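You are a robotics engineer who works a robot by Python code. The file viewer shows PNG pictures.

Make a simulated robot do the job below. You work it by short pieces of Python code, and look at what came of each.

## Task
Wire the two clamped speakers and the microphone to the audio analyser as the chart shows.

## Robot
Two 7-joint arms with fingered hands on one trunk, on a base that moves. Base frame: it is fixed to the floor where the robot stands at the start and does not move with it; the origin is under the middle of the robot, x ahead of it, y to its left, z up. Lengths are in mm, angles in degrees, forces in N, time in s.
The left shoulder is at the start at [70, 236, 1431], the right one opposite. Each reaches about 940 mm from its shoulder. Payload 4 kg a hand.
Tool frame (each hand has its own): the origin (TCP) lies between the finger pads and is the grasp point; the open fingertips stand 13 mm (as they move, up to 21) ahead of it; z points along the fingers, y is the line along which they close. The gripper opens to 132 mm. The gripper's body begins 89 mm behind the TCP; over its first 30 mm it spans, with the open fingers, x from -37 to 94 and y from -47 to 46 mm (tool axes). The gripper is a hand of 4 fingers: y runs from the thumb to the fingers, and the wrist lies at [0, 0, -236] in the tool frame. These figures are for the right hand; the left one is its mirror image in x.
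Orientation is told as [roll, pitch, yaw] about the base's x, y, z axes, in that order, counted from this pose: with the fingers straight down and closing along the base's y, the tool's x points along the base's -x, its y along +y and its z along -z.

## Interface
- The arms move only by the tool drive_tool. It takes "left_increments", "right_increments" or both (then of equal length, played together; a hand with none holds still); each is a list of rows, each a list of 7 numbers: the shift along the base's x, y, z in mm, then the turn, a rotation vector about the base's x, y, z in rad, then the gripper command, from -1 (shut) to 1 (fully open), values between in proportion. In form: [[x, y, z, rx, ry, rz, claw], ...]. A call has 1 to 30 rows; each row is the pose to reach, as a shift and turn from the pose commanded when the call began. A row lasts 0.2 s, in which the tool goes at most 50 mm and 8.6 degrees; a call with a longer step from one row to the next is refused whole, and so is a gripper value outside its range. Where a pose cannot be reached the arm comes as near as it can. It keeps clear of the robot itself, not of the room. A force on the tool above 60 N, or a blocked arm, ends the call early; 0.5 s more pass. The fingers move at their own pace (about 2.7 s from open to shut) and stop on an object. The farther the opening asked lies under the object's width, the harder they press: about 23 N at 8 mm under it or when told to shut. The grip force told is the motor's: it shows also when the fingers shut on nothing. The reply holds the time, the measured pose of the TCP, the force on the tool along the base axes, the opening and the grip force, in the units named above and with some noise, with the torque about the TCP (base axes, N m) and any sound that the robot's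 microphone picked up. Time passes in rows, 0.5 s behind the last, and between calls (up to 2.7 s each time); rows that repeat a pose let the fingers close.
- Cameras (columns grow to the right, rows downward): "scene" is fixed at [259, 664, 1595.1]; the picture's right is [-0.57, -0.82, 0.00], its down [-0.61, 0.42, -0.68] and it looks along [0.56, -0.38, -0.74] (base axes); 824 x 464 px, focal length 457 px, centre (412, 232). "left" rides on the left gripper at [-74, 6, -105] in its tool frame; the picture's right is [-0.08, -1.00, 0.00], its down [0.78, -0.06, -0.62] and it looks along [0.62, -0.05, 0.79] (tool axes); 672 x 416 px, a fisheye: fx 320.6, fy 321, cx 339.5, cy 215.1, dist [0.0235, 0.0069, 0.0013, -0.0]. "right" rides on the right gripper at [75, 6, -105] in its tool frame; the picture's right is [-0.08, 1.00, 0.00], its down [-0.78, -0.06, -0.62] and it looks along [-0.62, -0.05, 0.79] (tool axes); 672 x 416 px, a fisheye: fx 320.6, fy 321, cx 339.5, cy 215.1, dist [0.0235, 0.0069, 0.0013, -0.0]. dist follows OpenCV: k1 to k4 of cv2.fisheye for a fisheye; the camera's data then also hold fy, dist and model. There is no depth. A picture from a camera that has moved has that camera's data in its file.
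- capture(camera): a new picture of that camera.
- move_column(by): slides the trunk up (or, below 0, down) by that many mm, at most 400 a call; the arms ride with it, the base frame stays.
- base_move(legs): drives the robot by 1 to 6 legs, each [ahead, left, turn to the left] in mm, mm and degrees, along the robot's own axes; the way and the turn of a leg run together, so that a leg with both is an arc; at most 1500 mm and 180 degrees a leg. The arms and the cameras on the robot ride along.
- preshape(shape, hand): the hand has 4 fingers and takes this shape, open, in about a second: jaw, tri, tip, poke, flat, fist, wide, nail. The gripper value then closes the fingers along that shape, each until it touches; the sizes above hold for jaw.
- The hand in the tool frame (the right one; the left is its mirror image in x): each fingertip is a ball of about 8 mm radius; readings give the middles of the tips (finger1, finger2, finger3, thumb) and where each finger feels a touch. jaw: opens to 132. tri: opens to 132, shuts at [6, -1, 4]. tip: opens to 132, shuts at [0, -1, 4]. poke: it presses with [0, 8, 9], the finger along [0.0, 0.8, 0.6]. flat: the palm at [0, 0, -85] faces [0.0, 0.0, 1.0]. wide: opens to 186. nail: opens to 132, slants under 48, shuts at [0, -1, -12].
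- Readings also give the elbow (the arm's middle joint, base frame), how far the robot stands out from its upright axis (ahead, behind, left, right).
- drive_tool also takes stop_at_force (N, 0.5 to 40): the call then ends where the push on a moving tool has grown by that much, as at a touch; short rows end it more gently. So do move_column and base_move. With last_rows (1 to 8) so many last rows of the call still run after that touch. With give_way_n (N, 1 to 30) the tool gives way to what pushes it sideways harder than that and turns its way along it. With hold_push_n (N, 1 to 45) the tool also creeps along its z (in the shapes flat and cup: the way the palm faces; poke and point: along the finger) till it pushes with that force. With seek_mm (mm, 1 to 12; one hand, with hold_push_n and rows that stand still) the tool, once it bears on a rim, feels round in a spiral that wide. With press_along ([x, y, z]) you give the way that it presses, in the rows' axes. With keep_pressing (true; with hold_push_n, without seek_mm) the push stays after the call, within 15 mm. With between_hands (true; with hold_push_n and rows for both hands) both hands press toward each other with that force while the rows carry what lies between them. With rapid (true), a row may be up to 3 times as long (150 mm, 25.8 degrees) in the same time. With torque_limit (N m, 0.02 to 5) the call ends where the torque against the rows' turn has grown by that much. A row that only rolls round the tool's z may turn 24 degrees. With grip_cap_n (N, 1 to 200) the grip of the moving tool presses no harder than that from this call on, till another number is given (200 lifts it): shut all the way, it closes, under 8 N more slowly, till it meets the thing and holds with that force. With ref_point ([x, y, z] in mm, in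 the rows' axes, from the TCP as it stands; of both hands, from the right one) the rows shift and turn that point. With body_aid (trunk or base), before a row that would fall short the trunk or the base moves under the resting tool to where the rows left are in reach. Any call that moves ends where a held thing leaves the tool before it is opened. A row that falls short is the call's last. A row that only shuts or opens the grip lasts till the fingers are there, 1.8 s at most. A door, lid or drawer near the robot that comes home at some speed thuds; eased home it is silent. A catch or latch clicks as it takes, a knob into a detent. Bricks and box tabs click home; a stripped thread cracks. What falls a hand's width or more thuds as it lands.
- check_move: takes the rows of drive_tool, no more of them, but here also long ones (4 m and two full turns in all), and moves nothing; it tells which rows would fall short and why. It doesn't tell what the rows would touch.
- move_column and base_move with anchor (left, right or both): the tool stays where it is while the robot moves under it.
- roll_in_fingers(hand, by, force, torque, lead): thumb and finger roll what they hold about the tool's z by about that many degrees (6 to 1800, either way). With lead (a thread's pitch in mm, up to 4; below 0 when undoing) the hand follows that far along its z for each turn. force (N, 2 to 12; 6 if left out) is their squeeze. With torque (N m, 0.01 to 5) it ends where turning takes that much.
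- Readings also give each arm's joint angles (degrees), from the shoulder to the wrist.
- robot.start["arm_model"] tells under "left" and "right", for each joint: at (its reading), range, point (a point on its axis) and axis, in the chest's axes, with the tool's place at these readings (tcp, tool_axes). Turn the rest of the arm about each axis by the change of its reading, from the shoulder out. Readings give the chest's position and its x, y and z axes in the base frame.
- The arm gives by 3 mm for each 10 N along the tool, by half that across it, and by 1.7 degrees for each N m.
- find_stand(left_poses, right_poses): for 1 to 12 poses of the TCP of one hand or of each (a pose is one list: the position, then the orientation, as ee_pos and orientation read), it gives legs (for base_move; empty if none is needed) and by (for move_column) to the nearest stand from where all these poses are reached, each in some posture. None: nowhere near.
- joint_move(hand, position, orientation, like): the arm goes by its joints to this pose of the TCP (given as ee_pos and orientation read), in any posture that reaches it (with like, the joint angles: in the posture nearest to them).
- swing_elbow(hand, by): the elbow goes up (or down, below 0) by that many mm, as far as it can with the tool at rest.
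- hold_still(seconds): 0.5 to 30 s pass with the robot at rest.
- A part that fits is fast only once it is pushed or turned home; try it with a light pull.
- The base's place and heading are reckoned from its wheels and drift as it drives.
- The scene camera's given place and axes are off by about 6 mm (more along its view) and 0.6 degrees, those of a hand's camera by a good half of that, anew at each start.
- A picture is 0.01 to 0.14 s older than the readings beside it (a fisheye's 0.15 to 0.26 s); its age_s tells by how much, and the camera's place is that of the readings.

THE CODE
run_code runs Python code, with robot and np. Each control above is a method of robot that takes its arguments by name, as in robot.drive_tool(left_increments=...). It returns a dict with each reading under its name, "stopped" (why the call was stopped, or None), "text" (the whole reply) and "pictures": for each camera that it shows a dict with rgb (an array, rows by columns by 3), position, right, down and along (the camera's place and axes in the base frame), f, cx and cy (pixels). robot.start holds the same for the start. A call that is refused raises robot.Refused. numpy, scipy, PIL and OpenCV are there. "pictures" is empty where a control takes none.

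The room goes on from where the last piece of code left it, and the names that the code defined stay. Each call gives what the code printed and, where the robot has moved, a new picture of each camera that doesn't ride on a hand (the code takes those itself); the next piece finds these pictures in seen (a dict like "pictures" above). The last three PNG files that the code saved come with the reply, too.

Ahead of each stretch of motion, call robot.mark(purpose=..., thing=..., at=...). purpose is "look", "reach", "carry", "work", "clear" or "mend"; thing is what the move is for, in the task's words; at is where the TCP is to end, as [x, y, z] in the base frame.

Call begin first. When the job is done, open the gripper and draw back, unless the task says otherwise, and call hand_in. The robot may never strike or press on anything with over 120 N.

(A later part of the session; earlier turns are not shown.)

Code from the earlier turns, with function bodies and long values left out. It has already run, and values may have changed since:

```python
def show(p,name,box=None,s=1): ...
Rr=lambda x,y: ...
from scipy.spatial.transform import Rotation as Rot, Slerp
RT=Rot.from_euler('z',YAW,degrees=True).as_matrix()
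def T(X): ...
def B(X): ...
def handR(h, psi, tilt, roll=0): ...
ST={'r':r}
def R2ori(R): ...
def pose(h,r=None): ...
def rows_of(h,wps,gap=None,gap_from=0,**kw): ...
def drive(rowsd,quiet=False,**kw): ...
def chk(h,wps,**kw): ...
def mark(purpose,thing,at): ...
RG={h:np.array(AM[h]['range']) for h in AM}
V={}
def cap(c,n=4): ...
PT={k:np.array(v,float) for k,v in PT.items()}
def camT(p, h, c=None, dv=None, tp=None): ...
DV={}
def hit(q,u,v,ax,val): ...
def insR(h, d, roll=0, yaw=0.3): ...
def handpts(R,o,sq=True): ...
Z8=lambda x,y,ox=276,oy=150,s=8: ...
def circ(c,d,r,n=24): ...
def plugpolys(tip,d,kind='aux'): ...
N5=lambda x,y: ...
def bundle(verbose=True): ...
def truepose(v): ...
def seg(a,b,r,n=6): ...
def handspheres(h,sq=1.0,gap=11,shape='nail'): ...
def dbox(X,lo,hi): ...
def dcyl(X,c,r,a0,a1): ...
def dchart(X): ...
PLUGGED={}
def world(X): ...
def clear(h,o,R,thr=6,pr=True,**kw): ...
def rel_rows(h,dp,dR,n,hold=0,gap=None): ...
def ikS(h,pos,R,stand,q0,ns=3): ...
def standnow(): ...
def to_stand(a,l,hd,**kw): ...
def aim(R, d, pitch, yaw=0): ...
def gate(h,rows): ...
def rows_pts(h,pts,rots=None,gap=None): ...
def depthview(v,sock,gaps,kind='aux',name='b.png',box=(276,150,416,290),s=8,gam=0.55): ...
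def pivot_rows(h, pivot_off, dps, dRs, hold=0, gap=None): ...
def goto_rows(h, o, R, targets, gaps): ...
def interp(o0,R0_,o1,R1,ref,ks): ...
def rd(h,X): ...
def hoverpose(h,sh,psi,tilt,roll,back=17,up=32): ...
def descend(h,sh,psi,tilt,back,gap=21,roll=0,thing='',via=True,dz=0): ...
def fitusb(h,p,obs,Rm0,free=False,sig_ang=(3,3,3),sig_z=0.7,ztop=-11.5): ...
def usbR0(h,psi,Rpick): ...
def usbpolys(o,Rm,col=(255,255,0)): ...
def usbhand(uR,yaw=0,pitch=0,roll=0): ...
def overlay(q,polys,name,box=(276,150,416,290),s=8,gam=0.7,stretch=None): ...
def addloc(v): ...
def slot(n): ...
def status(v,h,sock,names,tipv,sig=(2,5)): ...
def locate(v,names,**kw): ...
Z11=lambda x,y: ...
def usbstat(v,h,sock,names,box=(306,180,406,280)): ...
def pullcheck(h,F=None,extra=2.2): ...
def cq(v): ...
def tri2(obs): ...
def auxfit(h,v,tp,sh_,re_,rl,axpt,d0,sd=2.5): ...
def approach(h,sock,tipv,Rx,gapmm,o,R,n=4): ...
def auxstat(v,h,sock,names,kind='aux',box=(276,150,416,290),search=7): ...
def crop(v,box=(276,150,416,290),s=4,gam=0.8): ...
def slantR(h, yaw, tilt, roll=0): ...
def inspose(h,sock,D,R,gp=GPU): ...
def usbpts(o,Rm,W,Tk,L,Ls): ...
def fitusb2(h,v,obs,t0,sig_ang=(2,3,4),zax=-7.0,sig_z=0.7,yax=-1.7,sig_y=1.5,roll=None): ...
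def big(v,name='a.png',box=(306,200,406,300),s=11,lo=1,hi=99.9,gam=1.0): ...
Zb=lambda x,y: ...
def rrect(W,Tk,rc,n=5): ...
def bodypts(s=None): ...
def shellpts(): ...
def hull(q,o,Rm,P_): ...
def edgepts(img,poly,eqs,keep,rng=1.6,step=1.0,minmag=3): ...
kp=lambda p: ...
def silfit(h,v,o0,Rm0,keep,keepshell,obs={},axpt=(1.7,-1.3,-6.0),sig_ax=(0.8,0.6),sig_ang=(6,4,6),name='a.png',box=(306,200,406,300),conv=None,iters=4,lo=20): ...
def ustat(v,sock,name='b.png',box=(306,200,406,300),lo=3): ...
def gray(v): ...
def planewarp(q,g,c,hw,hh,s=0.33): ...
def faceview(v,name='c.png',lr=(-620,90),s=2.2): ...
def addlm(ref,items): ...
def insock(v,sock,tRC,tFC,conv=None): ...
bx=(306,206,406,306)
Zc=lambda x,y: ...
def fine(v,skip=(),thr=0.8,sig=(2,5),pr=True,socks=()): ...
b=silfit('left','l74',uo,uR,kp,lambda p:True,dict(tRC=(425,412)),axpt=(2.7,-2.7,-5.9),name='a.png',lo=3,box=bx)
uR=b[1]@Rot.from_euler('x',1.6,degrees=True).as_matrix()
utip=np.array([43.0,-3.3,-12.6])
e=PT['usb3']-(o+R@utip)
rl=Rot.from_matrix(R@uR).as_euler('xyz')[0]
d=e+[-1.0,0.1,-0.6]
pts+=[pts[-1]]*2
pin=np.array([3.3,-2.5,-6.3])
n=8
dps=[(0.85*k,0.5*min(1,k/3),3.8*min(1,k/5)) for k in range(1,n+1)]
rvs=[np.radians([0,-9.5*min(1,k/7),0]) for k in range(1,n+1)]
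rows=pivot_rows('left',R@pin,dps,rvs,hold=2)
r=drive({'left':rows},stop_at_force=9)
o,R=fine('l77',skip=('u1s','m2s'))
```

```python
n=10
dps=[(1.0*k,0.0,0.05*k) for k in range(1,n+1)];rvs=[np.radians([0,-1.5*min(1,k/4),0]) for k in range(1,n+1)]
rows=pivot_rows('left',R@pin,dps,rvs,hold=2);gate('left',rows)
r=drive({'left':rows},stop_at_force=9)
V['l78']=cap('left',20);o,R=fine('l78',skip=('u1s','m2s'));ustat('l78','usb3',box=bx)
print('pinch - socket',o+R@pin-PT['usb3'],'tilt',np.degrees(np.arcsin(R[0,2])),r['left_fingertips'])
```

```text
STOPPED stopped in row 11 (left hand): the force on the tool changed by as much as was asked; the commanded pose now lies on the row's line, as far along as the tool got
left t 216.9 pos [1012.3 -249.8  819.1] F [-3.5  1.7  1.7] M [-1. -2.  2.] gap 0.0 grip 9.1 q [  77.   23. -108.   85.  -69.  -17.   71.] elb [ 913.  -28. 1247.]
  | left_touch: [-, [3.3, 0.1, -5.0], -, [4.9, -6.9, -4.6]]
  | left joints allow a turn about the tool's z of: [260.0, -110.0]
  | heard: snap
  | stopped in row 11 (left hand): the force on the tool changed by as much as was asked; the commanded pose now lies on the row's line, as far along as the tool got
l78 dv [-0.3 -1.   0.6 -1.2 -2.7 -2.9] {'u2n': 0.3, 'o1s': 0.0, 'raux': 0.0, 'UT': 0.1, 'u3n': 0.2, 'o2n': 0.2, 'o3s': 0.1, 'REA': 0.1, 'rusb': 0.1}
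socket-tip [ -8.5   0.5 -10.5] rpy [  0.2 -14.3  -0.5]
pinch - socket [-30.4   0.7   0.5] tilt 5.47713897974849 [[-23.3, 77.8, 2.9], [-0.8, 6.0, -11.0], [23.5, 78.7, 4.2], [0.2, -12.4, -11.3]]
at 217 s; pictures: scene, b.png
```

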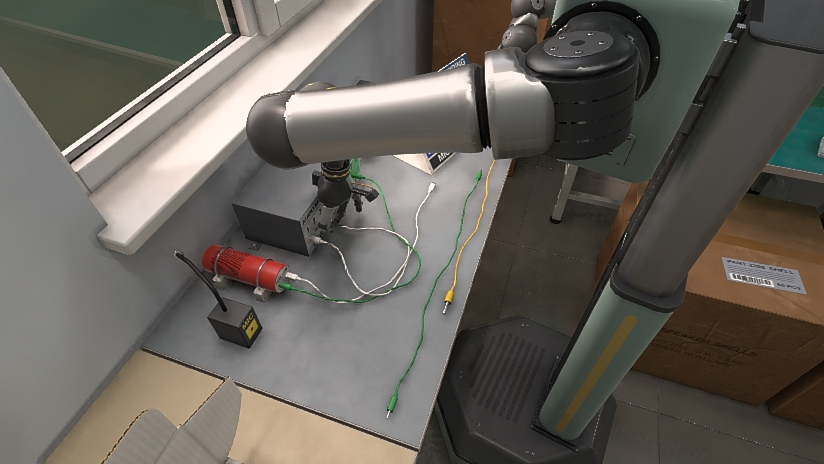

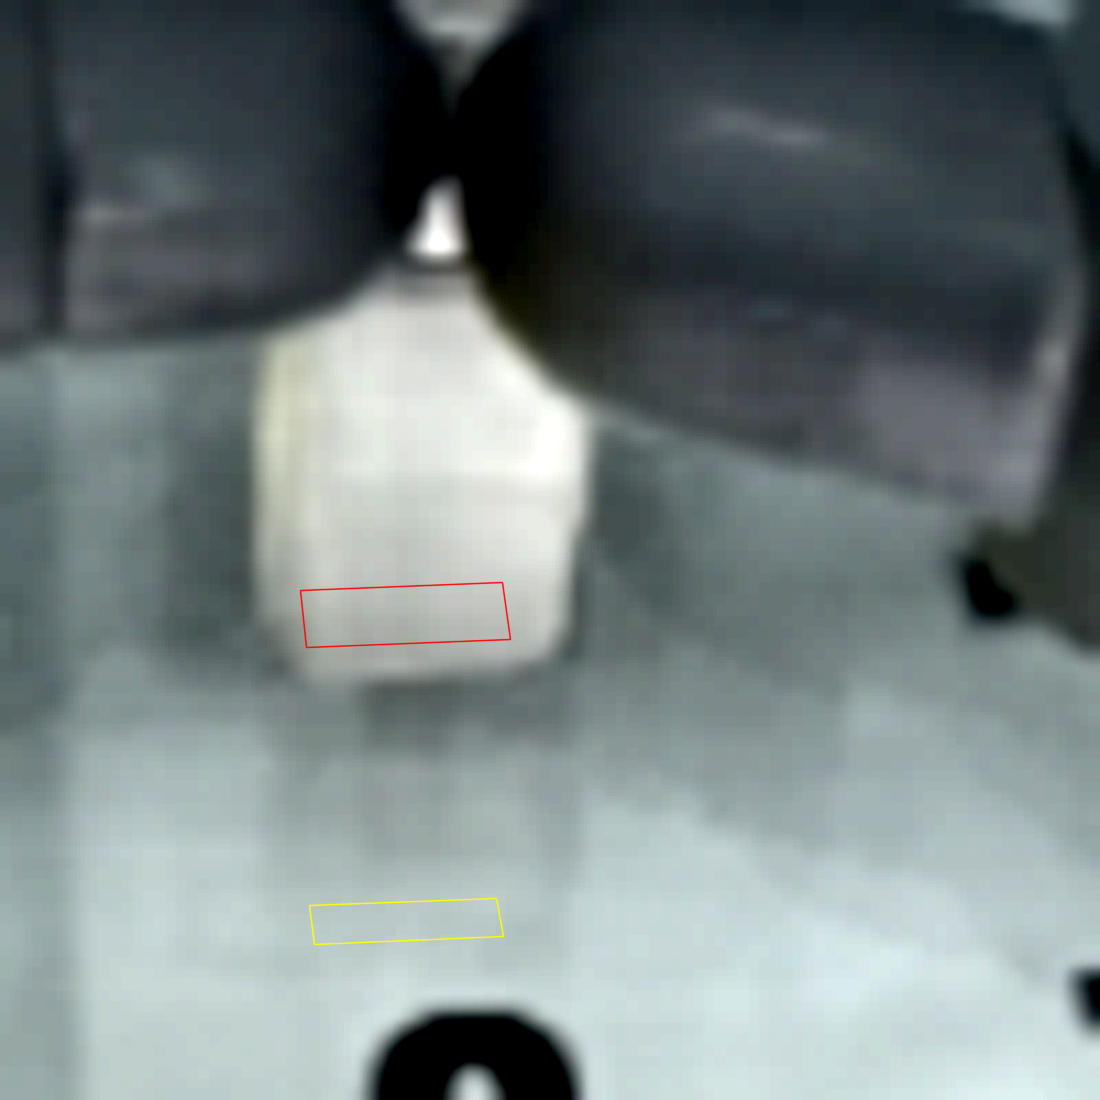

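```python
r=pullcheck('left',extra=3.0)
V['l79']=cap('left',16);o,R=fine('l79',skip=('u1s','m2s'));ustat('l79','usb3',box=bx);print('pinch - socket',o+R@pin-PT['usb3'])
PLUGGED['usb3']=(6.3,25.6)
sc=cap('scene',6);show(sc,'a.png',box=(170,110,540,440),s=3.5)
```

```text
left t 218.4 pos [1010.1 -250.2  819.1] F [ 2.7  0.4 -0.3] M [5. 3. 1.] gap 0.0 grip 8.6 q [  77.   23. -108.   86.  -70.  -17.   72.] elb [ 916.  -30. 1249.]
  | left_touch: [-, [3.8, -0.2, -3.1], -, [2.6, -5.8, -4.9]]
  | left joints allow a turn about the tool's z of: [260.0, -110.0]
moved [-2.2 -0.4  0. ]
l79 dv [ 0.4 -0.2 -1.  -1.2 -1.1 -3.4] {'u2n': 0.3, 'o1s': 0.1, 'raux': 0.1, 'UT': 0.1, 'u3n': 0.2, 'o2n': 0.1, 'o3s': 0.1, 'REA': 0.1, 'rusb': 0.1}
socket-tip [ -5.1   0.8 -10.4] rpy [  0.2 -14.1  -0.7]
pinch - socket [-33.9   0.6   0.5]
at 218 s; pictures: scene, b.png, a.png
```

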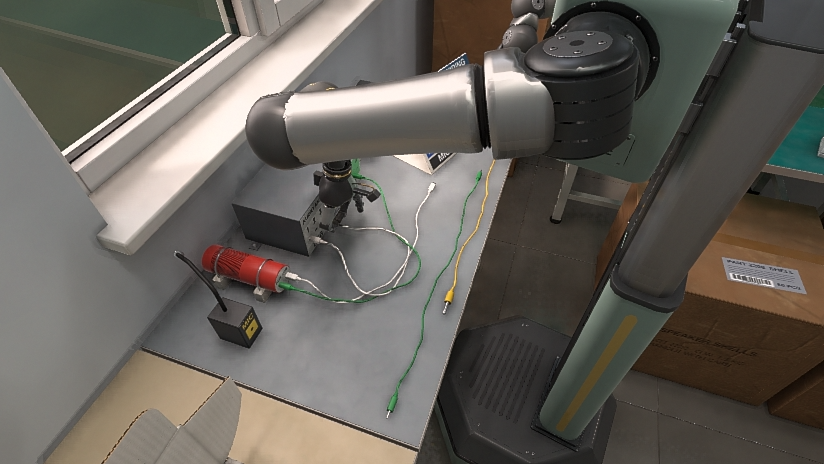

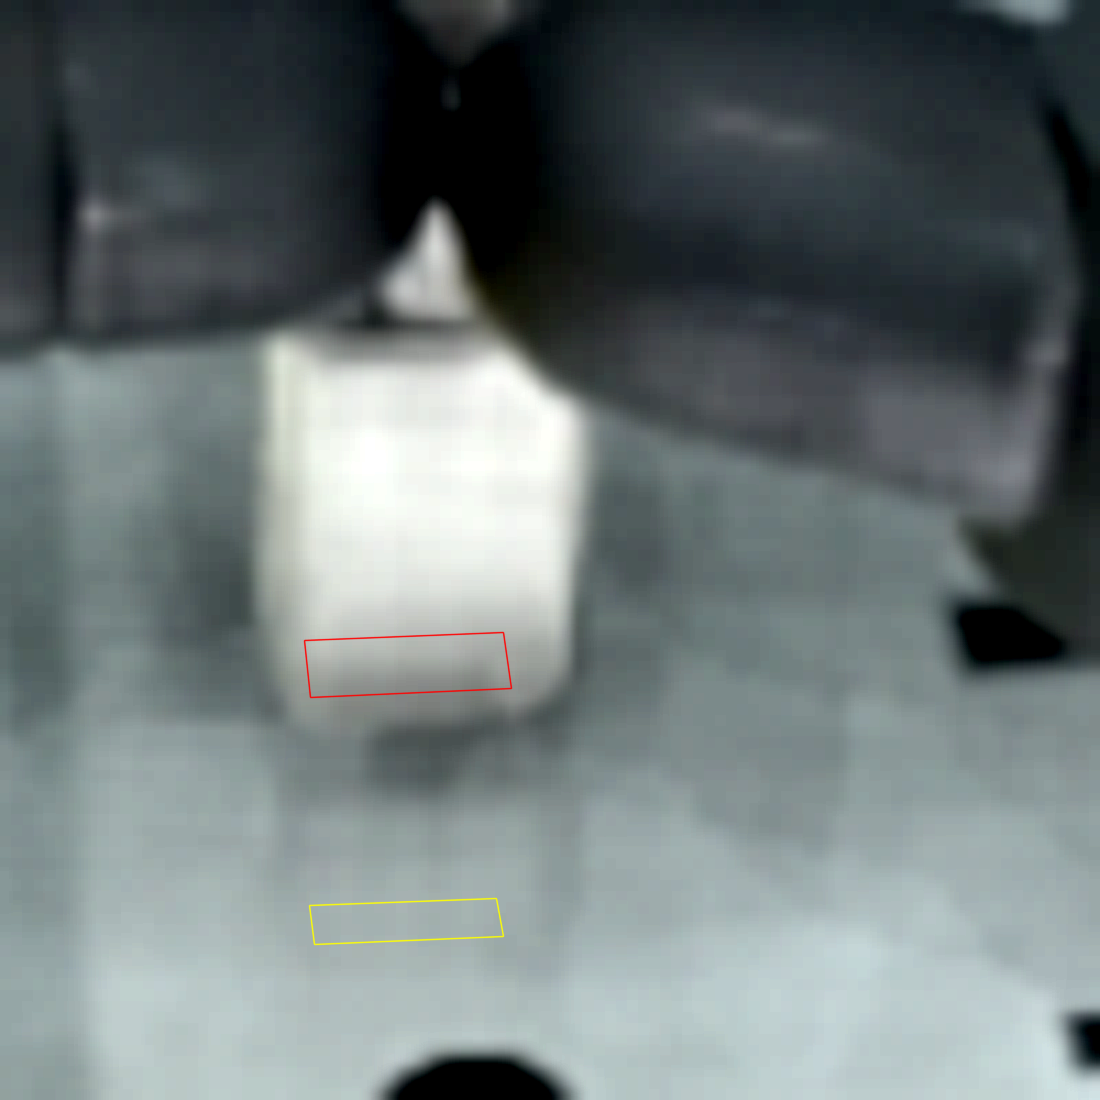

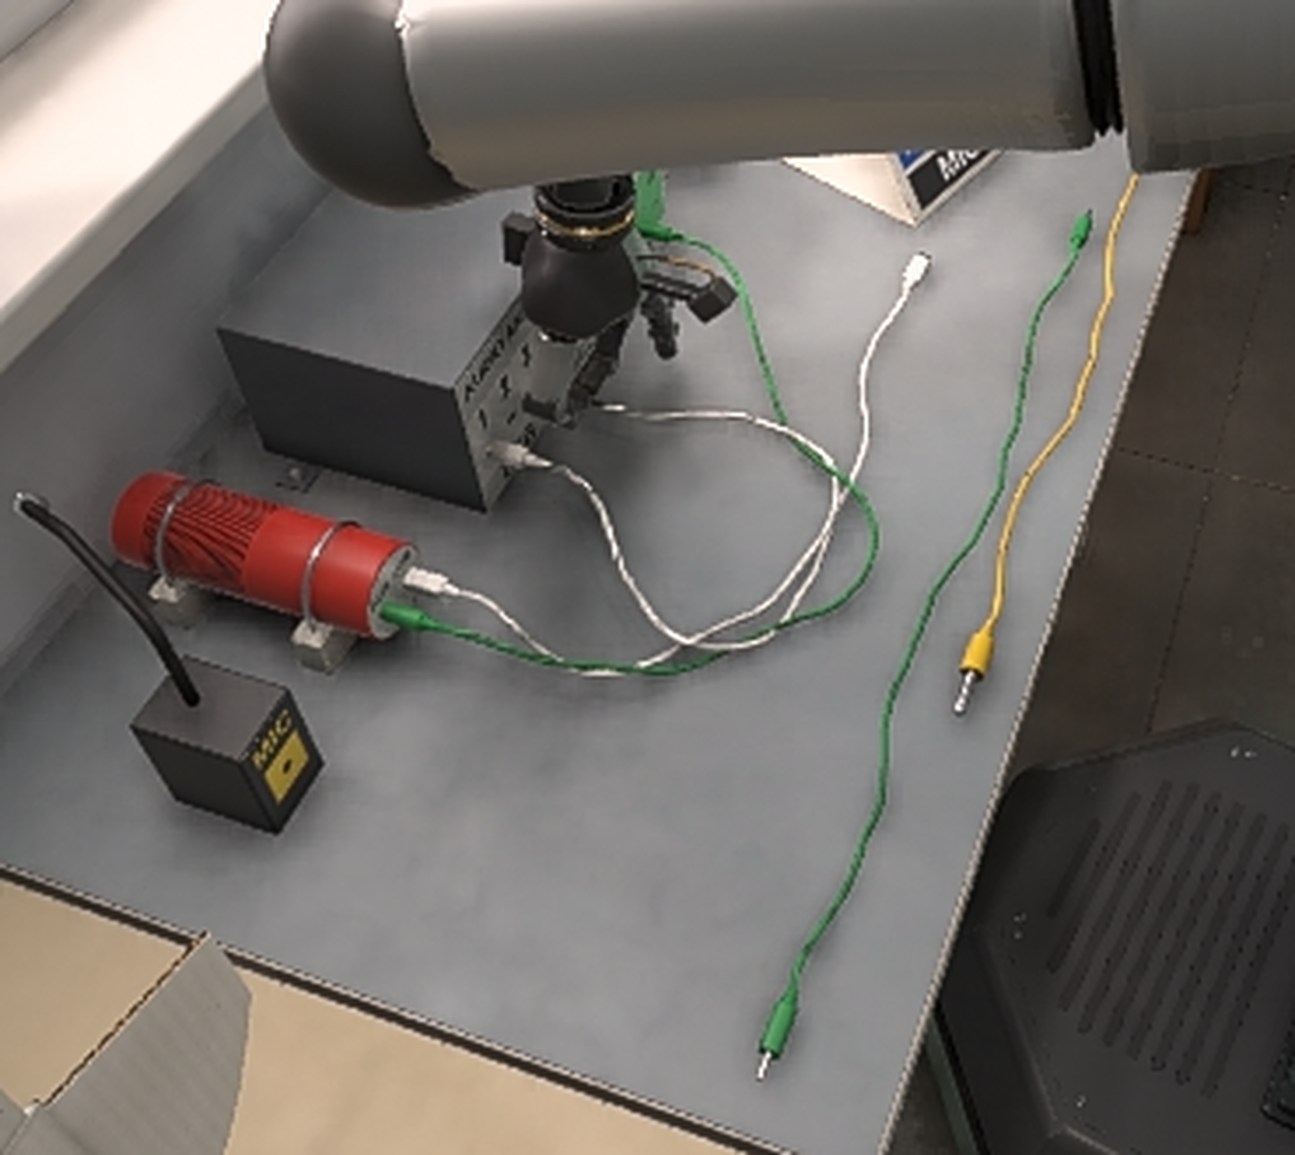

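```python
for v in ('l69','l70','l72'):
    o,R=fine(v,socks=['out3']) if v!='l70' else (None,None)
show(V['l69'],'a.png',box=(200,220,540,416),s=4.5);show(V['l72'],'b.png',box=(200,220,540,416),s=4.5)
for v,pts in (('l69',[(540,582),(778,640),(878,576),(775,660),(490,500)]),('l72',[(560,565),(785,615),(868,568)])):
    q=camT(V[v],'left',dv=DV[v]);print(v,[hit(q,*Rr(*p),2,784) for p in pts])
show(V['r10'],'c.png',s=2)
```

```text
dv [ 0.9 -0.1 -0.2 -0.1 -0.2  0.8] {'out3': 0.0}
l69 dv [ 0.9 -0.1 -0.2 -0.1 -0.2  0.7] {'out3': 0.1, 'o3s': 0.1}
dv [ 0.2 -1.3 -0.3  0.  -0.2  0.1] {'out3': 0.0}
l72 dv [-0.4 -1.1  0.4 -2.   1.   0.4] {'out3': 0.0, 'o3n': 0.1, 'o3s': 0.1}
l69 [array([ 873.1, -596.6,  784. ]), array([ 971.7, -630.5,  784. ]), array([ 998.8, -575.4,  784. ]), array([ 974.4, -651.4,  784. ]), array([ 861.4, -547.2,  784. ])]
l72 [array([ 873.1, -605.4,  784. ]), array([ 972.3, -635.1,  784. ]), array([ 998.6, -592. ,  784. ])]
at 218 s; pictures: a.png, b.png, c.png
```

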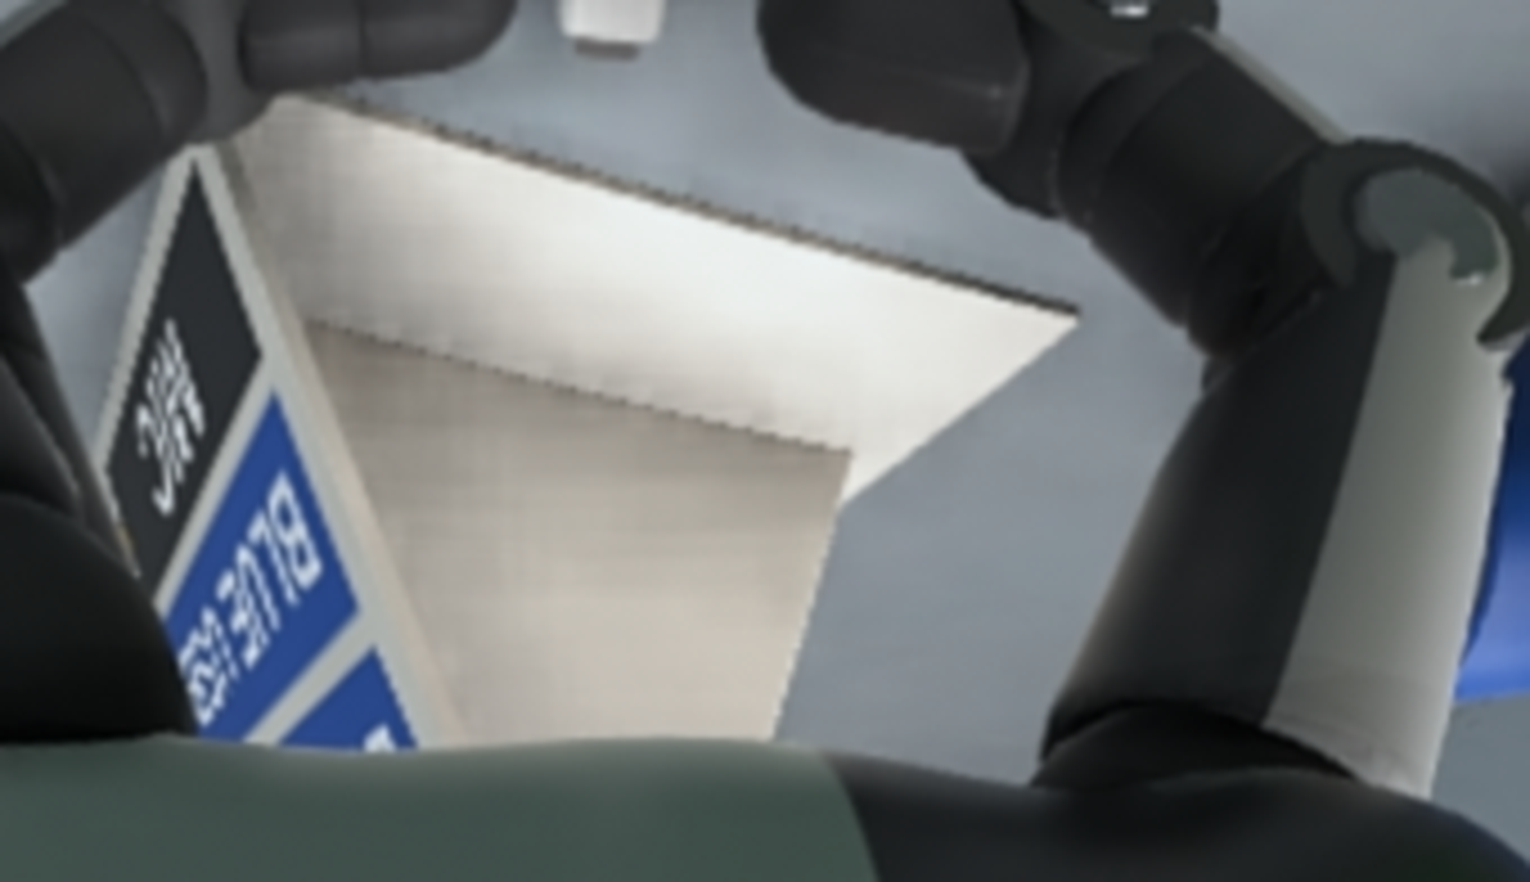

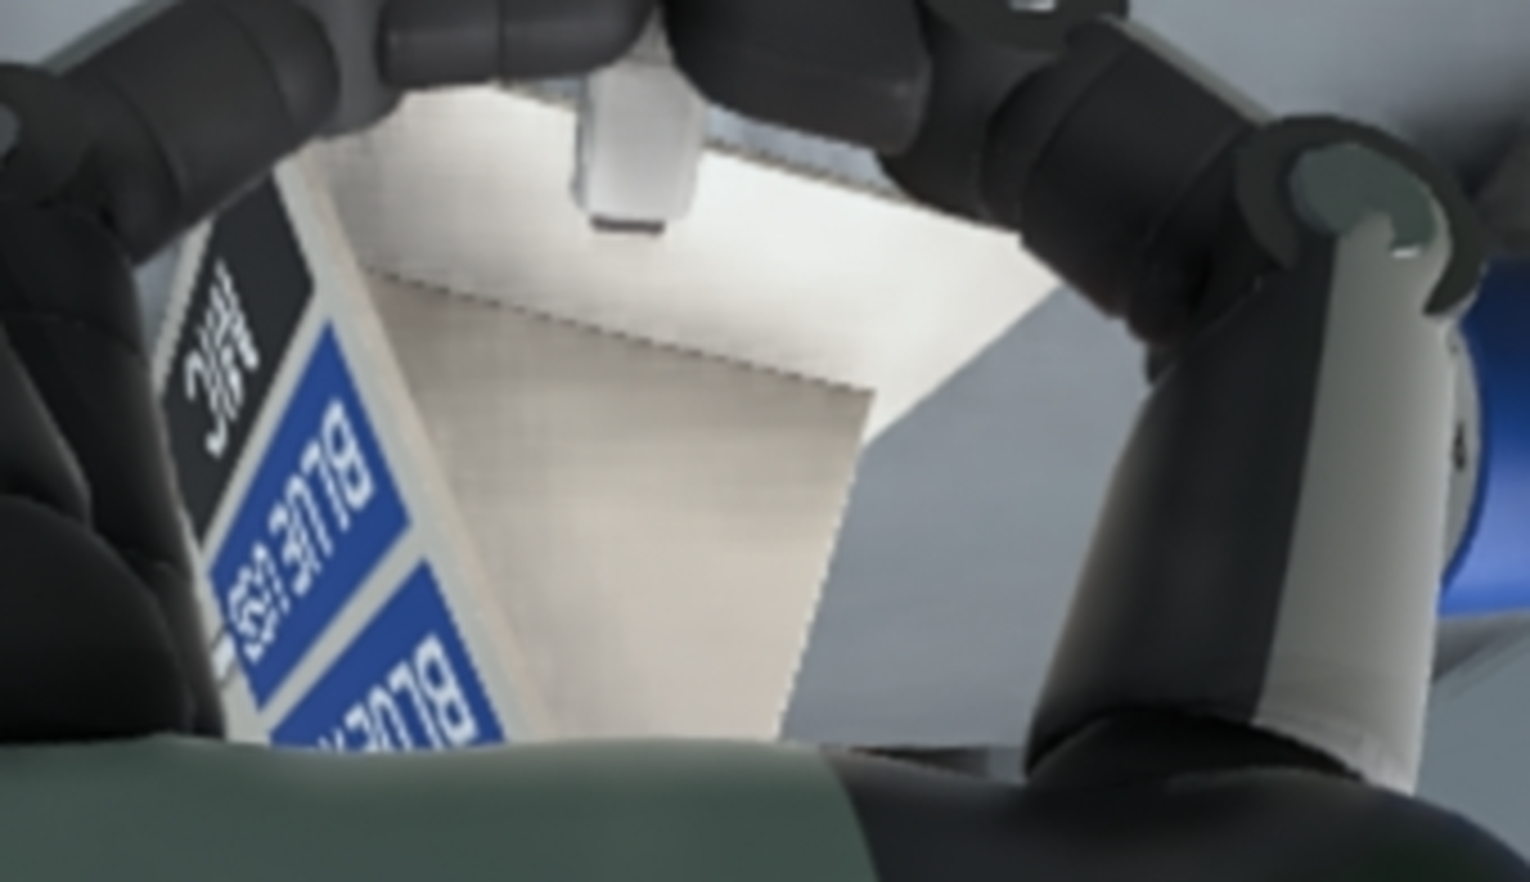

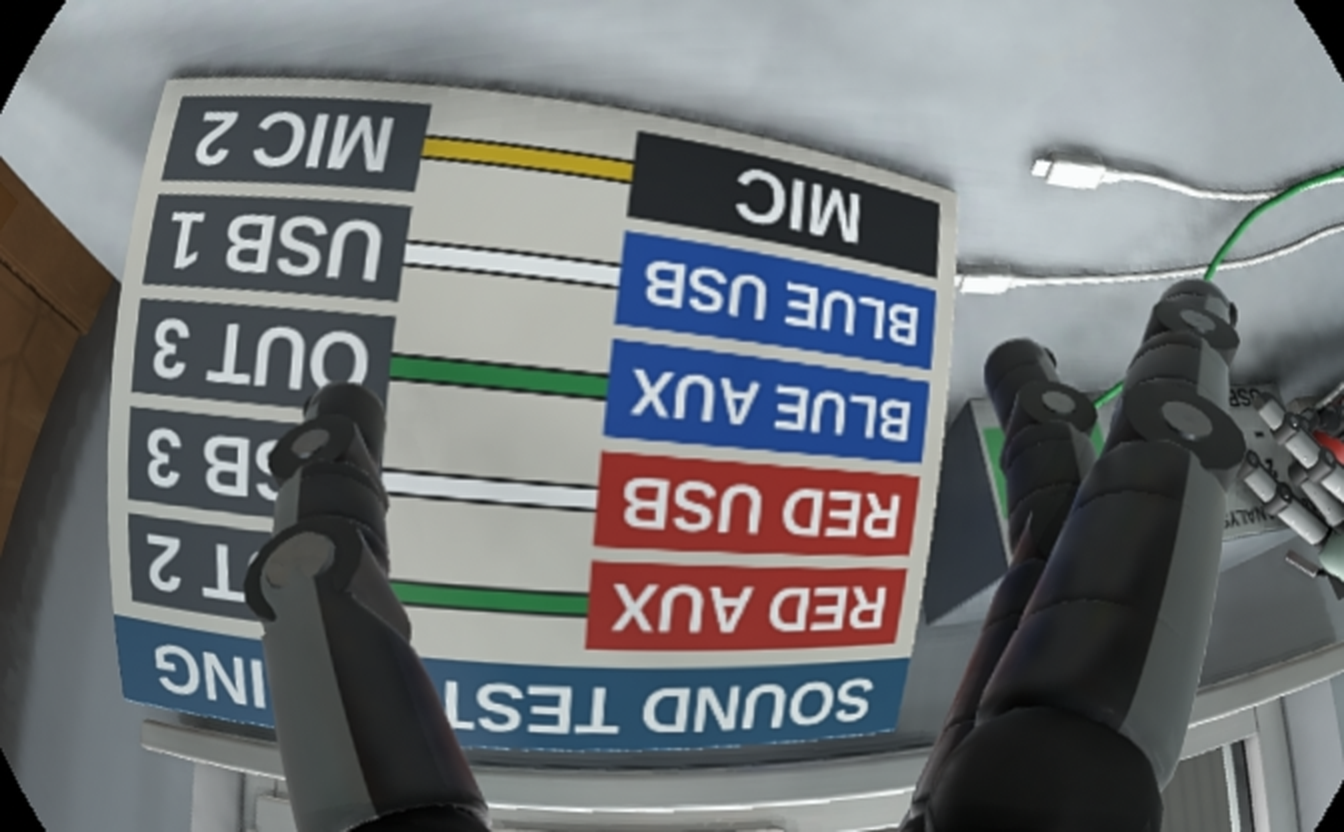

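```python
for h in ('left','right'):
    for t in (-15,-18,-21,-25):
        for D in (16,19):
            R=slantR(h,0,t,-2.3 if h=='left' else 2.3);o=inspose(h,'blueusb',D,R);out=[]
            for d in (0,9):
                c=clear(h,o-[d,0,0],R,thr=30,pr=False);out.append([(m,a) for m,a,k in c if k=='chart'][:1]+[(m,a,k) for m,a,k in c if k!='chart'][:2])
            print(h,t,D,out[0],'| standoff',out[1][0])
def margin(h,q): rg=RG[h];return np.minimum(q-rg[:,0],rg[:,1]-q).min()
qL=ST['r']['left_joint angles'];qR=ST['r']['right_joint angles']
for h,q0s,sts in (('left',[qL],[(470,-305,-9.8),(450,-350,-25),(430,-380,-30),(470,-380,-25),(500,-400,-20),(520,-420,-15),(400,-330,-35)]),('right',[qR,[76,40,-110,95,-55,-15,60],[76,40,110,95,55,-15,-60]],[(470,-305,-9.8),(520,-330,0),(470,-380,-25)])):
    for s in sts:
        for cz in (1338,1440):
            for q0 in q0s:
                R=slantR(h,0,-20);o=inspose(h,'blueusb',18,R);q,e,el=ikS(h,o,R,(*s,cz),q0)
                q2,e2,el2=ikS(h,(851,-476,781),handR(h,-90,-20,0),(*s,cz),q0)
                print(h,s,cz,q,e,round(margin(h,q)),'| pick',q2,e2,round(margin(h,q2)))
```

```text
left -15 16 [(7.2, 'cam'), (0.2, 'thumb', 'blue'), (7.0, 'finger', 'blue')] | standoff (-0.3, 'cam')
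left -15 19 [(4.7, 'cam'), (2.9, 'thumb', 'blue'), (9.9, 'finger', 'blue')] | standoff (-2.8, 'cam')
left -18 16 [(11.6, 'cam'), (-1.0, 'thumb', 'blue'), (6.6, 'finger', 'blue')] | standoff (4.1, 'cam')
left -18 19 [(9.1, 'cam'), (1.8, 'thumb', 'blue'), (9.6, 'finger', 'blue')] | standoff (1.6, 'cam')
left -21 16 [(16.4, 'cam'), (-2.2, 'thumb', 'blue'), (6.3, 'finger', 'blue')] | standoff (8.8, 'cam')
left -21 19 [(13.8, 'cam'), (0.6, 'thumb', 'blue'), (9.2, 'finger', 'blue')] | standoff (6.3, 'cam')
left -25 16 [(23.5, 'cam'), (-3.7, 'thumb', 'blue'), (5.9, 'finger', 'blue')] | standoff (15.6, 'cam')
left -25 19 [(20.8, 'cam'), (-1.0, 'thumb', 'blue'), (8.8, 'finger', 'blue')] | standoff (13.0, 'cam')
right -15 16 [(5.8, 'cam'), (1.6, 'finger', 'blue'), (5.3, 'thumb', 'blue')] | standoff (-1.8, 'cam')
right -15 19 [(3.2, 'cam'), (4.3, 'finger', 'blue'), (8.3, 'thumb', 'blue')] | standoff (-4.3, 'cam')
right -18 16 [(10.6, 'cam'), (0.5, 'finger', 'blue'), (5.0, 'thumb', 'blue')] | standoff (2.7, 'cam')
right -18 19 [(7.9, 'cam'), (3.2, 'finger', 'blue'), (7.9, 'thumb', 'blue')] | standoff (0.2, 'cam')
right -21 16 [(15.7, 'cam'), (-0.6, 'finger', 'blue'), (4.6, 'thumb', 'blue')] | standoff (7.7, 'cam')
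right -21 19 [(13.0, 'cam'), (2.0, 'finger', 'blue'), (7.6, 'thumb', 'blue')] | standoff (5.1, 'cam')
right -25 16 [(23.0, 'cam'), (-2.1, 'finger', 'blue'), (4.1, 'thumb', 'blue')] | standoff (15.0, 'cam')
right -25 19 [(20.3, 'cam'), (0.5, 'finger', 'blue'), (7.1, 'thumb', 'blue')] | standoff (12.3, 'cam')
left (470, -305, -9.8) 1338 [  69.  -23. -147.    2.   -2.   80.  127.] 179.6 0 | pick [  62.  -23. -115.   31.  -84.   -8.  -11.] 111.8 0
left (470, -305, -9.8) 1440 [  63.  -23. -147.    2.   -2.   73.  126.] 217.0 0 | pick [  61.  -23. -147.   21.  -37.   51.   28.] 259.1 0
left (450, -350, -25) 1338 [  72.  -13. -147.   12.   -7.   77.  120.] 173.6 0 | pick [  77.   -6. -126.   72.  -73.    4.   15.] 0.0 11
left (450, -350, -25) 1440 [  62.  -14. -147.    4.   -3.   73.  122.] 192.9 0 | pick [  58.  -11. -120.   42.  -72.   -7.   -4.] 0.0 12
left (430, -380, -30) 1338 [  76.   -5. -147.   22.  -37.   66.   90.] 73.2 0 | pick [  79.    6. -127.   81.  -70.    1.   18.] 0.0 14
left (430, -380, -30) 1440 [  61.   -7. -147.    2.   -4.   74.  118.] 166.4 0 | pick [  62.    2. -121.   57.  -69.   -8.    2.] 0.0 15
left (470, -380, -25) 1338 [  77.  -11. -147.   26.  -45.   60.   86.] 30.2 0 | pick [  78.   -2. -127.   81.  -71.    0.   21.] 0.0 13
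left (470, -380, -25) 1440 [  62.  -14. -147.    5.   -5.   72.  118.] 179.0 0 | pick [  60.   -4. -121.   56.  -71.  -10.    4.] 0.0 13
left (500, -400, -20) 1338 [  78.  -13. -143.   33.  -52.   52.   81.] 0.0 4 | pick [  77.   -6. -127.   84.  -72.   -1.   23.] 0.0 12
left (500, -400, -20) 1440 [  60.  -18. -147.    5.   -7.   71.  117.] 179.8 0 | pick [  59.   -7. -121.   60.  -72.  -13.    5.] 0.0 12
left (520, -420, -15) 1338 [  78.  -15. -139.   35.  -56.   48.   77.] 0.0 8 | pick [  77.   -9. -127.   86.  -73.   -3.   23.] 0.0 11
left (520, -420, -15) 1440 [  63.  -19. -147.   13.  -11.   68.  113.] 201.0 0 | pick [  57.   -9. -122.   62.  -74.  -16.    5.] 0.0 10
left (400, -330, -35) 1338 [  67.   -6. -147.    2.   -3.   83.  121.] 143.6 0 | pick [  78.    6. -126.   71.  -71.    5.   14.] 0.0 13
left (400, -330, -35) 1440 [  61.   -4. -147.    2.   -2.   74.  121.] 167.8 0 | pick [  61.   -1. -121.   43.  -69.   -1.   -3.] 0.0 15
right (470, -305, -9.8) 1338 [  79.   -7. -147.   27.  -51.   64.   43.] 131.0 0 | pick [ 39.  39. -68.  97. -67. -22. 120.] 0.0 17
right (470, -305, -9.8) 1338 [  79.   -7. -147.   27.  -51.   64.   43.] 131.0 0 | pick [ 55.  41. -92.  99. -54. -14. 128.] 0.0 30
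right (470, -305, -9.8) 1338 [ 77.  -6. 147.  25.  50.  65. 131.] 93.6 0 | pick [  92.  -23.  147.  101.   50.  -12. -169.] 93.7 0
right (470, -305, -9.8) 1440 [ 44.  -5.  -6.  25.   0. -88. -93.] 20.8 18 | pick [ 23.  28. -51.  76. -62. -31.  94.] 0.0 22
right (470, -305, -9.8) 1440 [  62.   -8. -147.    2.   -4.   79.   82.] 251.9 0 | pick [ 45.  34. -90.  80. -46. -13. 113.] 0.0 38
right (470, -305, -9.8) 1440 [ 68. -11. 147.  21.   3.  69.  91.] 218.1 0 | pick [  75.  -23.  147.   81.   44.  -11. -163.] 31.4 0
right (520, -330, 0) 1338 [  77.   24. -114.   59.  -76.   16.   36.] 0.0 8 | pick [ 21.  50. -56. 112. -63. -30. 125.] 0.0 21
right (520, -330, 0) 1338 [  81.   23. -123.   62.  -69.   22.   40.] 0.0 15 | pick [ 47.  54. -92. 114. -47. -23. 133.] 0.0 30
right (520, -330, 0) 1338 [ 89. -16. 141.  68.  52.  33. 125.] 0.0 6 | pick [  89.  -23.  147.  114.   53.  -25. -172.] 62.3 0
right (520, -330, 0) 1440 [ 48.  10. -25.  15. -74. -62. -18.] 0.0 10 | pick [  8.  39. -46.  93. -54. -33. 100.] 0.0 30
right (520, -330, 0) 1440 [  66.   10. -126.   32.  -65.   28.   30.] 0.0 19 | pick [ 37.  46. -91.  96. -36. -20. 119.] 0.0 48
right (520, -330, 0) 1440 [ 71.  -8. 139.  42.  53.  36. 135.] 0.0 8 | pick [  73.  -23.  147.   95.   46.  -26. -165.] 19.9 0
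right (470, -380, -25) 1338 [  74.  -23. -147.    6.   -3.   86.   88.] 255.3 0 | pick [ 48.  13. -80.  81. -69. -23. 120.] 0.0 15
right (470, -380, -25) 1338 [  81.  -18. -147.   24.   -1.   77.   90.] 275.2 0 | pick [ 58.  13. -95.  84. -60. -14. 128.] 0.0 24
right (470, -380, -25) 1338 [ 75. -23. 147.  14.   2.  83.  95.] 294.9 0 | pick [108. -23. 147. 114.  36.  -5. 172.] 410.9 0
right (470, -380, -25) 1440 [ 53. -23. -16.   2.   0. -78. -87.] 78.8 0 | pick [ 30.   5. -60.  60. -62. -37.  88.] 0.0 22
right (470, -380, -25) 1440 [  74.  -17. -147.   24.   -0.   69.   90.] 309.8 0 | pick [ 47.   7. -93.  63. -52. -15. 110.] 0.0 30
right (470, -380, -25) 1440 [ 71. -23. 147.  27.  -0.  66.  93.] 232.1 0 | pick [ 89. -23. 147.  89.  30.   3. 172.] 377.0 0
at 218 s; pictures: none, as the robot has not moved
```

```python
R=slantR('left',0,-22,-3);oU=inspose('left','blueusb',19,R);RU=R
tasks={'blueusb':(oU,RU),'pickW':((851,-476,781),handR('left',-90,-22,-3)),'pickG':((745,-556,781),handR('left',-90,8,-2.3)),'pickY':((725,-530,783),handR('left',-90,8,-2.3)),
 'blueaux':((1026,-560,818),handR('left',0,7,-40)),'out3':((1027,-447,817),handR('left',0,7,20)),'mic2':((1020,-344,817),handR('left',0,7,-25))}
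qs={'blueusb':[78,-5,-130,50,-65,35,60],'pickW':[79,6,-127,81,-70,1,18],'pickG':[70,0,-120,100,-50,-20,20],'pickY':[70,0,-120,100,-50,-20,20],'blueaux':qL,'out3':qL,'mic2':qL}
for s in [(430,-380,-30),(450,-380,-30),(460,-400,-35),(440,-380,-40),(480,-400,-28)]:
    print(s)
    for k,(p,R) in tasks.items():
        out=[]
        for cz in (1180,1260,1340,1420):
            q,e,el=ikS('left',p,R,(*s,cz),qs[k]);out.append('%d:%s'%(cz,('m%d'%margin('left',q)) if e<1 else 'no'))
        print('   ',k,out)
clear('left',*map(np.array,tasks['pickW']),sq=0,gap=22,thr=25);
```

```text
(430, -380, -30)
    blueusb ['1180:m12', '1260:m7', '1340:no', '1420:no']
    pickW ['1180:m16', '1260:m15', '1340:m14', '1420:m14']
    pickG ['1180:m22', '1260:m24', '1340:m28', '1420:m35']
    pickY ['1180:m16', '1260:m23', '1340:m28', '1420:m34']
    blueaux ['1180:m41', '1260:m48', '1340:m55', '1420:m54']
    out3 ['1180:m11', '1260:m10', '1340:m10', '1420:m12']
    mic2 ['1180:m28', '1260:m35', '1340:m45', '1420:m49']
(450, -380, -30)
    blueusb ['1180:m18', '1260:m17', '1340:m3', '1420:no']
    pickW ['1180:m16', '1260:m15', '1340:m14', '1420:m14']
    pickG ['1180:m21', '1260:m23', '1340:m27', '1420:m35']
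    pickY ['1180:m15', '1260:m23', '1340:m27', '1420:m34']
    blueaux ['1180:m37', '1260:m45', '1340:m55', '1420:m53']
    out3 ['1180:m11', '1260:m11', '1340:m10', '1420:m12']
    mic2 ['1180:m25', '1260:m31', '1340:m41', '1420:m48']
(460, -400, -35)
    blueusb ['1180:m18', '1260:m20', '1340:m22', '1420:m6']
    pickW ['1180:m16', '1260:m16', '1340:m15', '1420:m16']
    pickG ['1180:m13', '1260:m22', '1340:m28', '1420:m34']
    pickY ['1180:m7', '1260:m17', '1340:m28', '1420:m33']
    blueaux ['1180:m29', '1260:m37', '1340:m48', '1420:m52']
    out3 ['1180:m11', '1260:m11', '1340:m11', '1420:m13']
    mic2 ['1180:m19', '1260:m26', '1340:m36', '1420:m46']
(440, -380, -40)
    blueusb ['1180:m17', '1260:m19', '1340:m23', '1420:m3']
    pickW ['1180:m16', '1260:m15', '1340:m16', '1420:m17']
    pickG ['1180:m14', '1260:m23', '1340:m29', '1420:m35']
    pickY ['1180:m8', '1260:m18', '1340:m29', '1420:m34']
    blueaux ['1180:m31', '1260:m38', '1340:m49', '1420:m52']
    out3 ['1180:m10', '1260:m10', '1340:m11', '1420:m14']
    mic2 ['1180:m21', '1260:m28', '1340:m37', '1420:m46']
(480, -400, -28)
    blueusb ['1180:m19', '1260:m20', '1340:m20', '1420:no']
    pickW ['1180:m17', '1260:m15', '1340:m14', '1420:m14']
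    pickG ['1180:m17', '1260:m23', '1340:m26', '1420:m34']
    pickY ['1180:m11', '1260:m20', '1340:m26', '1420:m33']
    blueaux ['1180:m31', '1260:m39', '1340:m50', '1420:m52']
    out3 ['1180:m12', '1260:m11', '1340:m11', '1420:m12']
    mic2 ['1180:m20', '1260:m27', '1340:m37', '1420:m47']
   clear: [(-1.6, 'spNdist', 'table'), (1.4, 'thumb', 'table'), (2.7, 'finger', 'table'), (5.9, 'palm', 'chart'), (15.6, 'spCdist', 'table')]
at 218 s; pictures: none, as the robot has not moved
```

```python
t2={'pickG1L':((742,84,781),handR('left',90,8,-2.3)),'pickG1L2':((750,-110,781),handR('left',90,8,-2.3)),'pickYL':((712,-180,783),handR('left',90,8,-2.3)),'mic':((1020,47,810),handR('left',0,7,-15))}
for s in [(460,-375,-40),(440,-360,-42),(470,-305,-9.8)]:
    print(s)
    for k,(p,R) in {**t2,'blueusb':tasks['blueusb']}.items():
        out=[]
        for cz in (1340,1400,1455):
            q,e,el=ikS('left',p,R,(*s,cz),qs.get(k,[60,100,-110,120,-40,-30,110]));out.append('%d:%s'%(cz,(str(q),'m%d'%margin('left',q)) if e<1 else 'no'))
        print('   ',k,out)
def tp(p,R):
    Rb=RT@R;return [*map(float,B(p)),*map(float,R2ori(Rb))]
print('R2ori' in globals(),robot.start['stands out'] if 'stands out' in robot.start else None)
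show(sc,'a.png',s=2)
S=dict(sc)
for k in ('position','right','down','along'): S[k]=T(sc[k])
print([ (p,hit(S,*p,2,0).round()) for p in [(515,172),(580,300),(600,338)]])
for z in (150,200,250): print(z,[hit(S,*p,2,z).round() for p in [(462,331),(521,317),(586,350),(618,412),(440,385),(447,415)]])
```

```text
(460, -375, -40)
    pickG1L ["1340:('[   9.   95. -124.  113.   24.  -24.  121.]', 'm23')", "1400:('[   3.   85. -117.  103.   23.  -24.  126.]', 'm30')", "1455:('[   0.   76. -114.   92.   20.  -23.  131.]', 'm33')"]
    pickG1L2 ["1340:('[  25.   88. -113.  131.   -8.  -50.  137.]', 'm13')", "1400:('[  20.   79. -110.  120.   -6.  -48.  138.]', 'm24')", "1455:('[  16.   71. -108.  110.   -5.  -45.  139.]', 'm33')"]
    pickYL ["1340:('[  23.   75. -104.  135.  -31.  -63.  160.]', 'm9')", "1400:('[  18.   69. -103.  124.  -20.  -60.  151.]', 'm20')", "1455:('[  15.   63. -102.  113.  -15.  -56.  147.]', 'm25')"]
    mic ["1340:('[  37.  101. -115.   84.    2.   23.   38.]', 'm32')", "1400:('[  26.   90. -114.   73.   14.   23.   46.]', 'm33')", "1455:('[  18.   79. -113.   61.   22.   23.   53.]', 'm34')"]
    blueusb ["1340:('[  77.   20. -118.   47.  -62.   34.   71.]', 'm22')", "1400:('[  70.   12. -127.   31.  -54.   43.   71.]', 'm20')", '1455:no']
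(440, -360, -42)
    pickG1L ["1340:('[  11.   96. -124.  113.   21.  -24.  123.]', 'm23')", "1400:('[   4.   85. -117.  103.   21.  -24.  128.]', 'm30')", "1455:('[   1.   77. -114.   93.   19.  -23.  133.]', 'm33')"]
    pickG1L2 ["1340:('[  27.   88. -112.  131.  -14.  -49.  143.]', 'm13')", "1400:('[  22.   79. -110.  120.  -10.  -47.  143.]', 'm24')", "1455:('[  18.   71. -107.  109.   -8.  -44.  143.]', 'm29')"]
    pickYL ["1340:('[  26.   74. -103.  134.  -38.  -61.  168.]', 'm4')", "1400:('[  20.   69. -101.  123.  -26.  -58.  157.]', 'm15')", "1455:('[  16.   63. -100.  112.  -19.  -54.  152.]', 'm20')"]
    mic ["1340:('[  37.  101. -115.   83.    2.   24.   40.]', 'm32')", "1400:('[  25.   89. -114.   72.   15.   23.   48.]', 'm33')", "1455:('[  17.   78. -113.   59.   22.   24.   56.]', 'm34')"]
    blueusb ["1340:('[  77.   17. -123.   38.  -61.   41.   70.]', 'm23')", "1400:('[  70.   10. -139.   26.  -43.   54.   80.]', 'm8')", '1455:no']
(470, -305, -9.8)
    pickG1L ["1340:('[  43.   85. -104.  123.  -38.  -39.  123.]', 'm21')", "1400:('[  38.   77. -105.  113.  -29.  -38.  119.]', 'm31')", "1455:('[  33.   70. -106.  102.  -23.  -36.  117.]', 'm41')"]
    pickG1L2 ['1340:no', "1400:('[ 40.  48. -98. 113. -64. -52. 160.]', 'm12')", "1455:('[ 33.  46. -96. 103. -52. -52. 145.]', 'm27')"]
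    pickYL ['1340:no', '1400:no', "1455:('[ 27.  35. -90. 101. -63. -60. 155.]', 'm17')"]
    mic ["1340:('[ 62.  69. -96.  84. -45.   5.  24.]', 'm39')", "1400:('[  57.   63. -100.   75.  -37.    7.   23.]', 'm47')", "1455:('[  53.   56. -103.   64.  -31.   11.   22.]', 'm44')"]
    blueusb ['1340:no', '1400:no', '1455:no']
True [726.0, 288.0, 588.0, 304.0]
[((515, 172), array([  706., -1592.,     0.])), ((580, 300), array([ 297., -865.,    0.])), ((600, 338), array([ 206., -709.,    0.]))]
150 [array([ 711., -472.,  150.]), array([ 522., -600.,  150.]), array([ 286., -542.,  150.]), array([ 172., -355.,  150.]), array([ 727., -254.,  150.]), array([ 678., -168.,  150.])]
200 [array([ 707., -443.,  200.]), array([ 525., -566.,  200.]), array([ 297., -510.,  200.]), array([ 187., -330.,  200.]), array([ 723., -232.,  200.]), array([ 675., -149.,  200.])]
250 [array([ 704., -413.,  250.]), array([ 528., -532.,  250.]), array([ 308., -478.,  250.]), array([ 202., -304.,  250.]), array([ 718., -210.,  250.]), array([ 673., -130.,  250.])]
at 218 s; pictures: a.png
```

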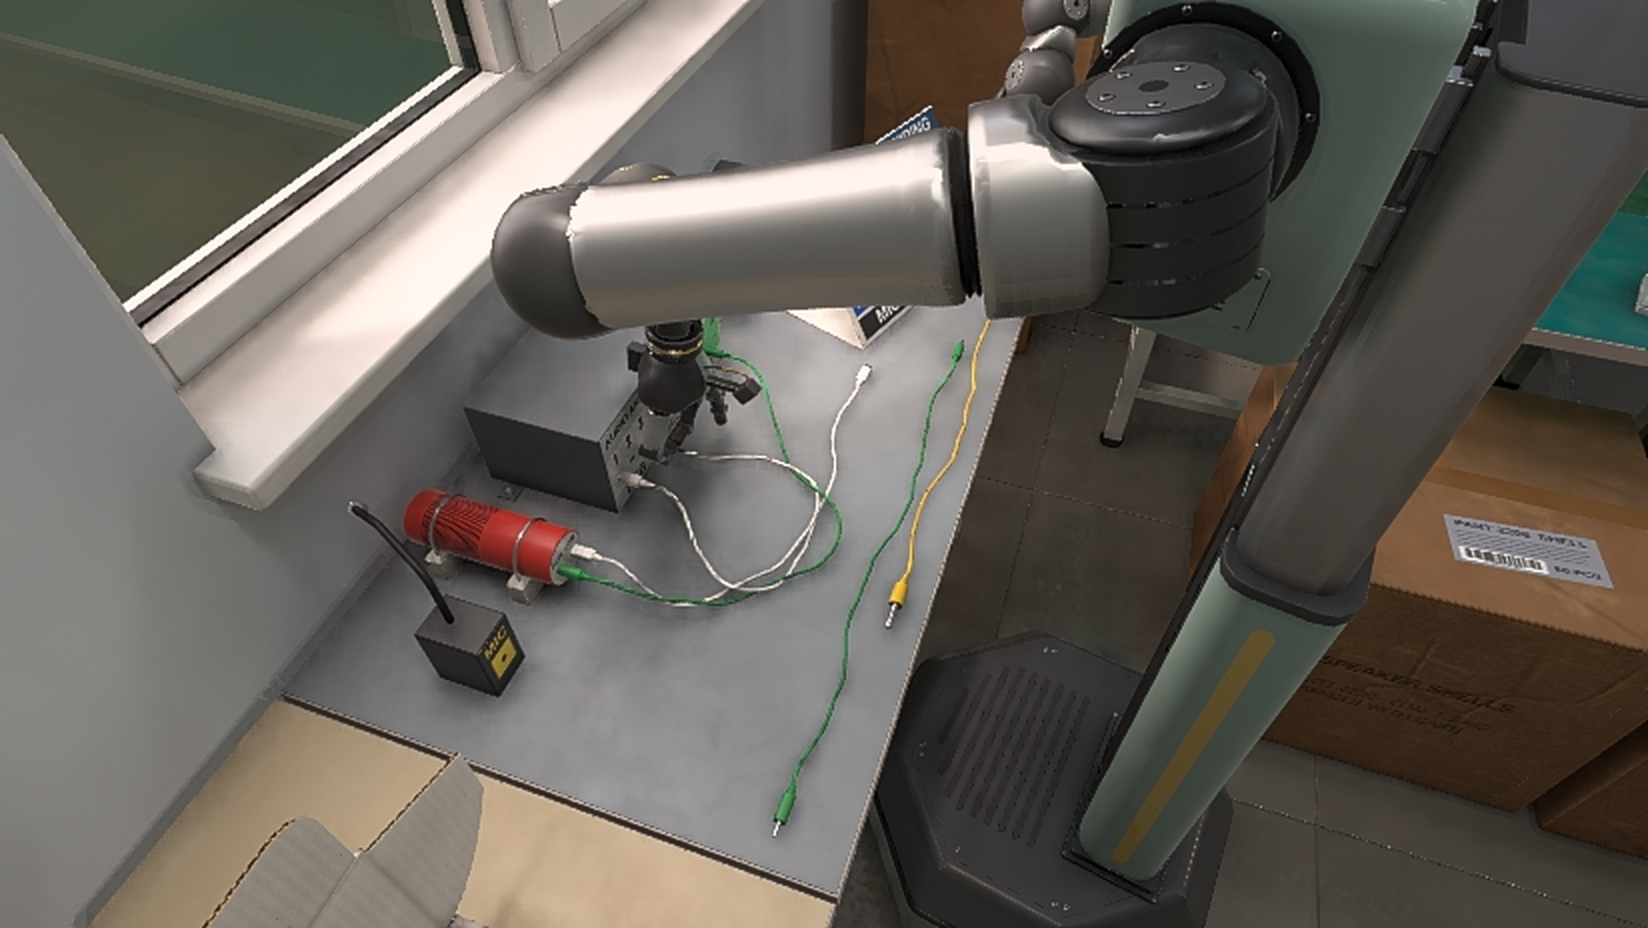

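```python
NS=(462,-365,-40)
a0,l0,h0,_=standnow();Rz=Rot.from_euler('z',h0-NS[2],degrees=True).as_matrix()
Pd=np.array([851,-440,862.]);Rd=handR('left',-90,-22,-3)
Pn=np.array([a0,l0,0])+Rz@(Pd-[NS[0],NS[1],0]);Rn=Rz@Rd;print(Pn)
o,R=truepose('l79');clear('left',o,R,gap=16,sq=0.7)
p0,R0_=pose('left')
chk('left',[(p0+[-15,0,30],R0_),(Pn,Rn)])
mark('clear','white plug in USB 3',p0+[-12,0,22])
rows=rows_pts('left',[(1,0,0)]*2+[(0,0,3),(-5,0,11),(-12,0,22)],gap=15);r=drive({'left':rows})
mark('reach','white USB cable of the blue speaker, free plug',Pd)
rows=rows_of('left',[(p0+[-40,8,45],Slerp([0,1],Rot.from_matrix([R0_,Rn]))(0.15).as_matrix()),(Pn,Rn)],gap=22);gate('left',rows);r=drive({'left':rows},grip_cap_n=200)
r=to_stand(*NS)
V['l80']=cap('left',8);show(V['l80'],'a.png',s=2)
```

```text
[ 844.1 -174.3  862. ]
   clear: [(2.8, 'finger', 'plug usb3'), (3.6, 'thumb', 'plug usb3')]
12 every row is in reach
left fingertips at the last pose, as now bent (base frame): [[731.0, 297.0, 870.0], [784.0, 352.0, 871.0], [770.0, 279.0, 854.0], [791.0, 367.0, 872.0]]
left t 220.5 pos [ 997.9 -250.7  840. ] F [ 0.9 -0.5  0.8] M [-1.  3.  4.] gap 15.0 grip 0.2 q [  78.   24. -106.   91.  -72.  -18.   75.] elb [ 915.  -22. 1256.]
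  | left joints allow a turn about the tool's z of: [260.0, -100.0]
left t 223.1 pos [ 843.3 -173.4  862. ] F [ 0.5  0.4 -0.3] M [-1. -0. -1.] gap 19.1 grip 0.0 q [  90.   22. -125.  109.  -73.    4.   35.] elb [ 923.  -35. 1313.]
  | left joints allow a turn about the tool's z of: [210.0, -140.0]
left t 225.3 pos [ 849.5 -440.   862.6] F [0.7 0.4 1.6] M [-0.  1.  1.] gap 19.1 grip 0.1 q [  90.   22. -125.  109.  -73.    4.   35.] elb [ 992. -357. 1310.]
right t 225.3 pos [ 580.2 -828.3  909.6] F [-0.8 -0.1  0.1] M [-3. -0.  0.] gap 131.7 grip 0.0 q [ 14.  74. -41. 138. -59. -45.  28.] elb [ 198. -873. 1226.]
stand [ 460.1 -365.2  -39.7 1332.5]
at 225 s; pictures: scene, a.png
```

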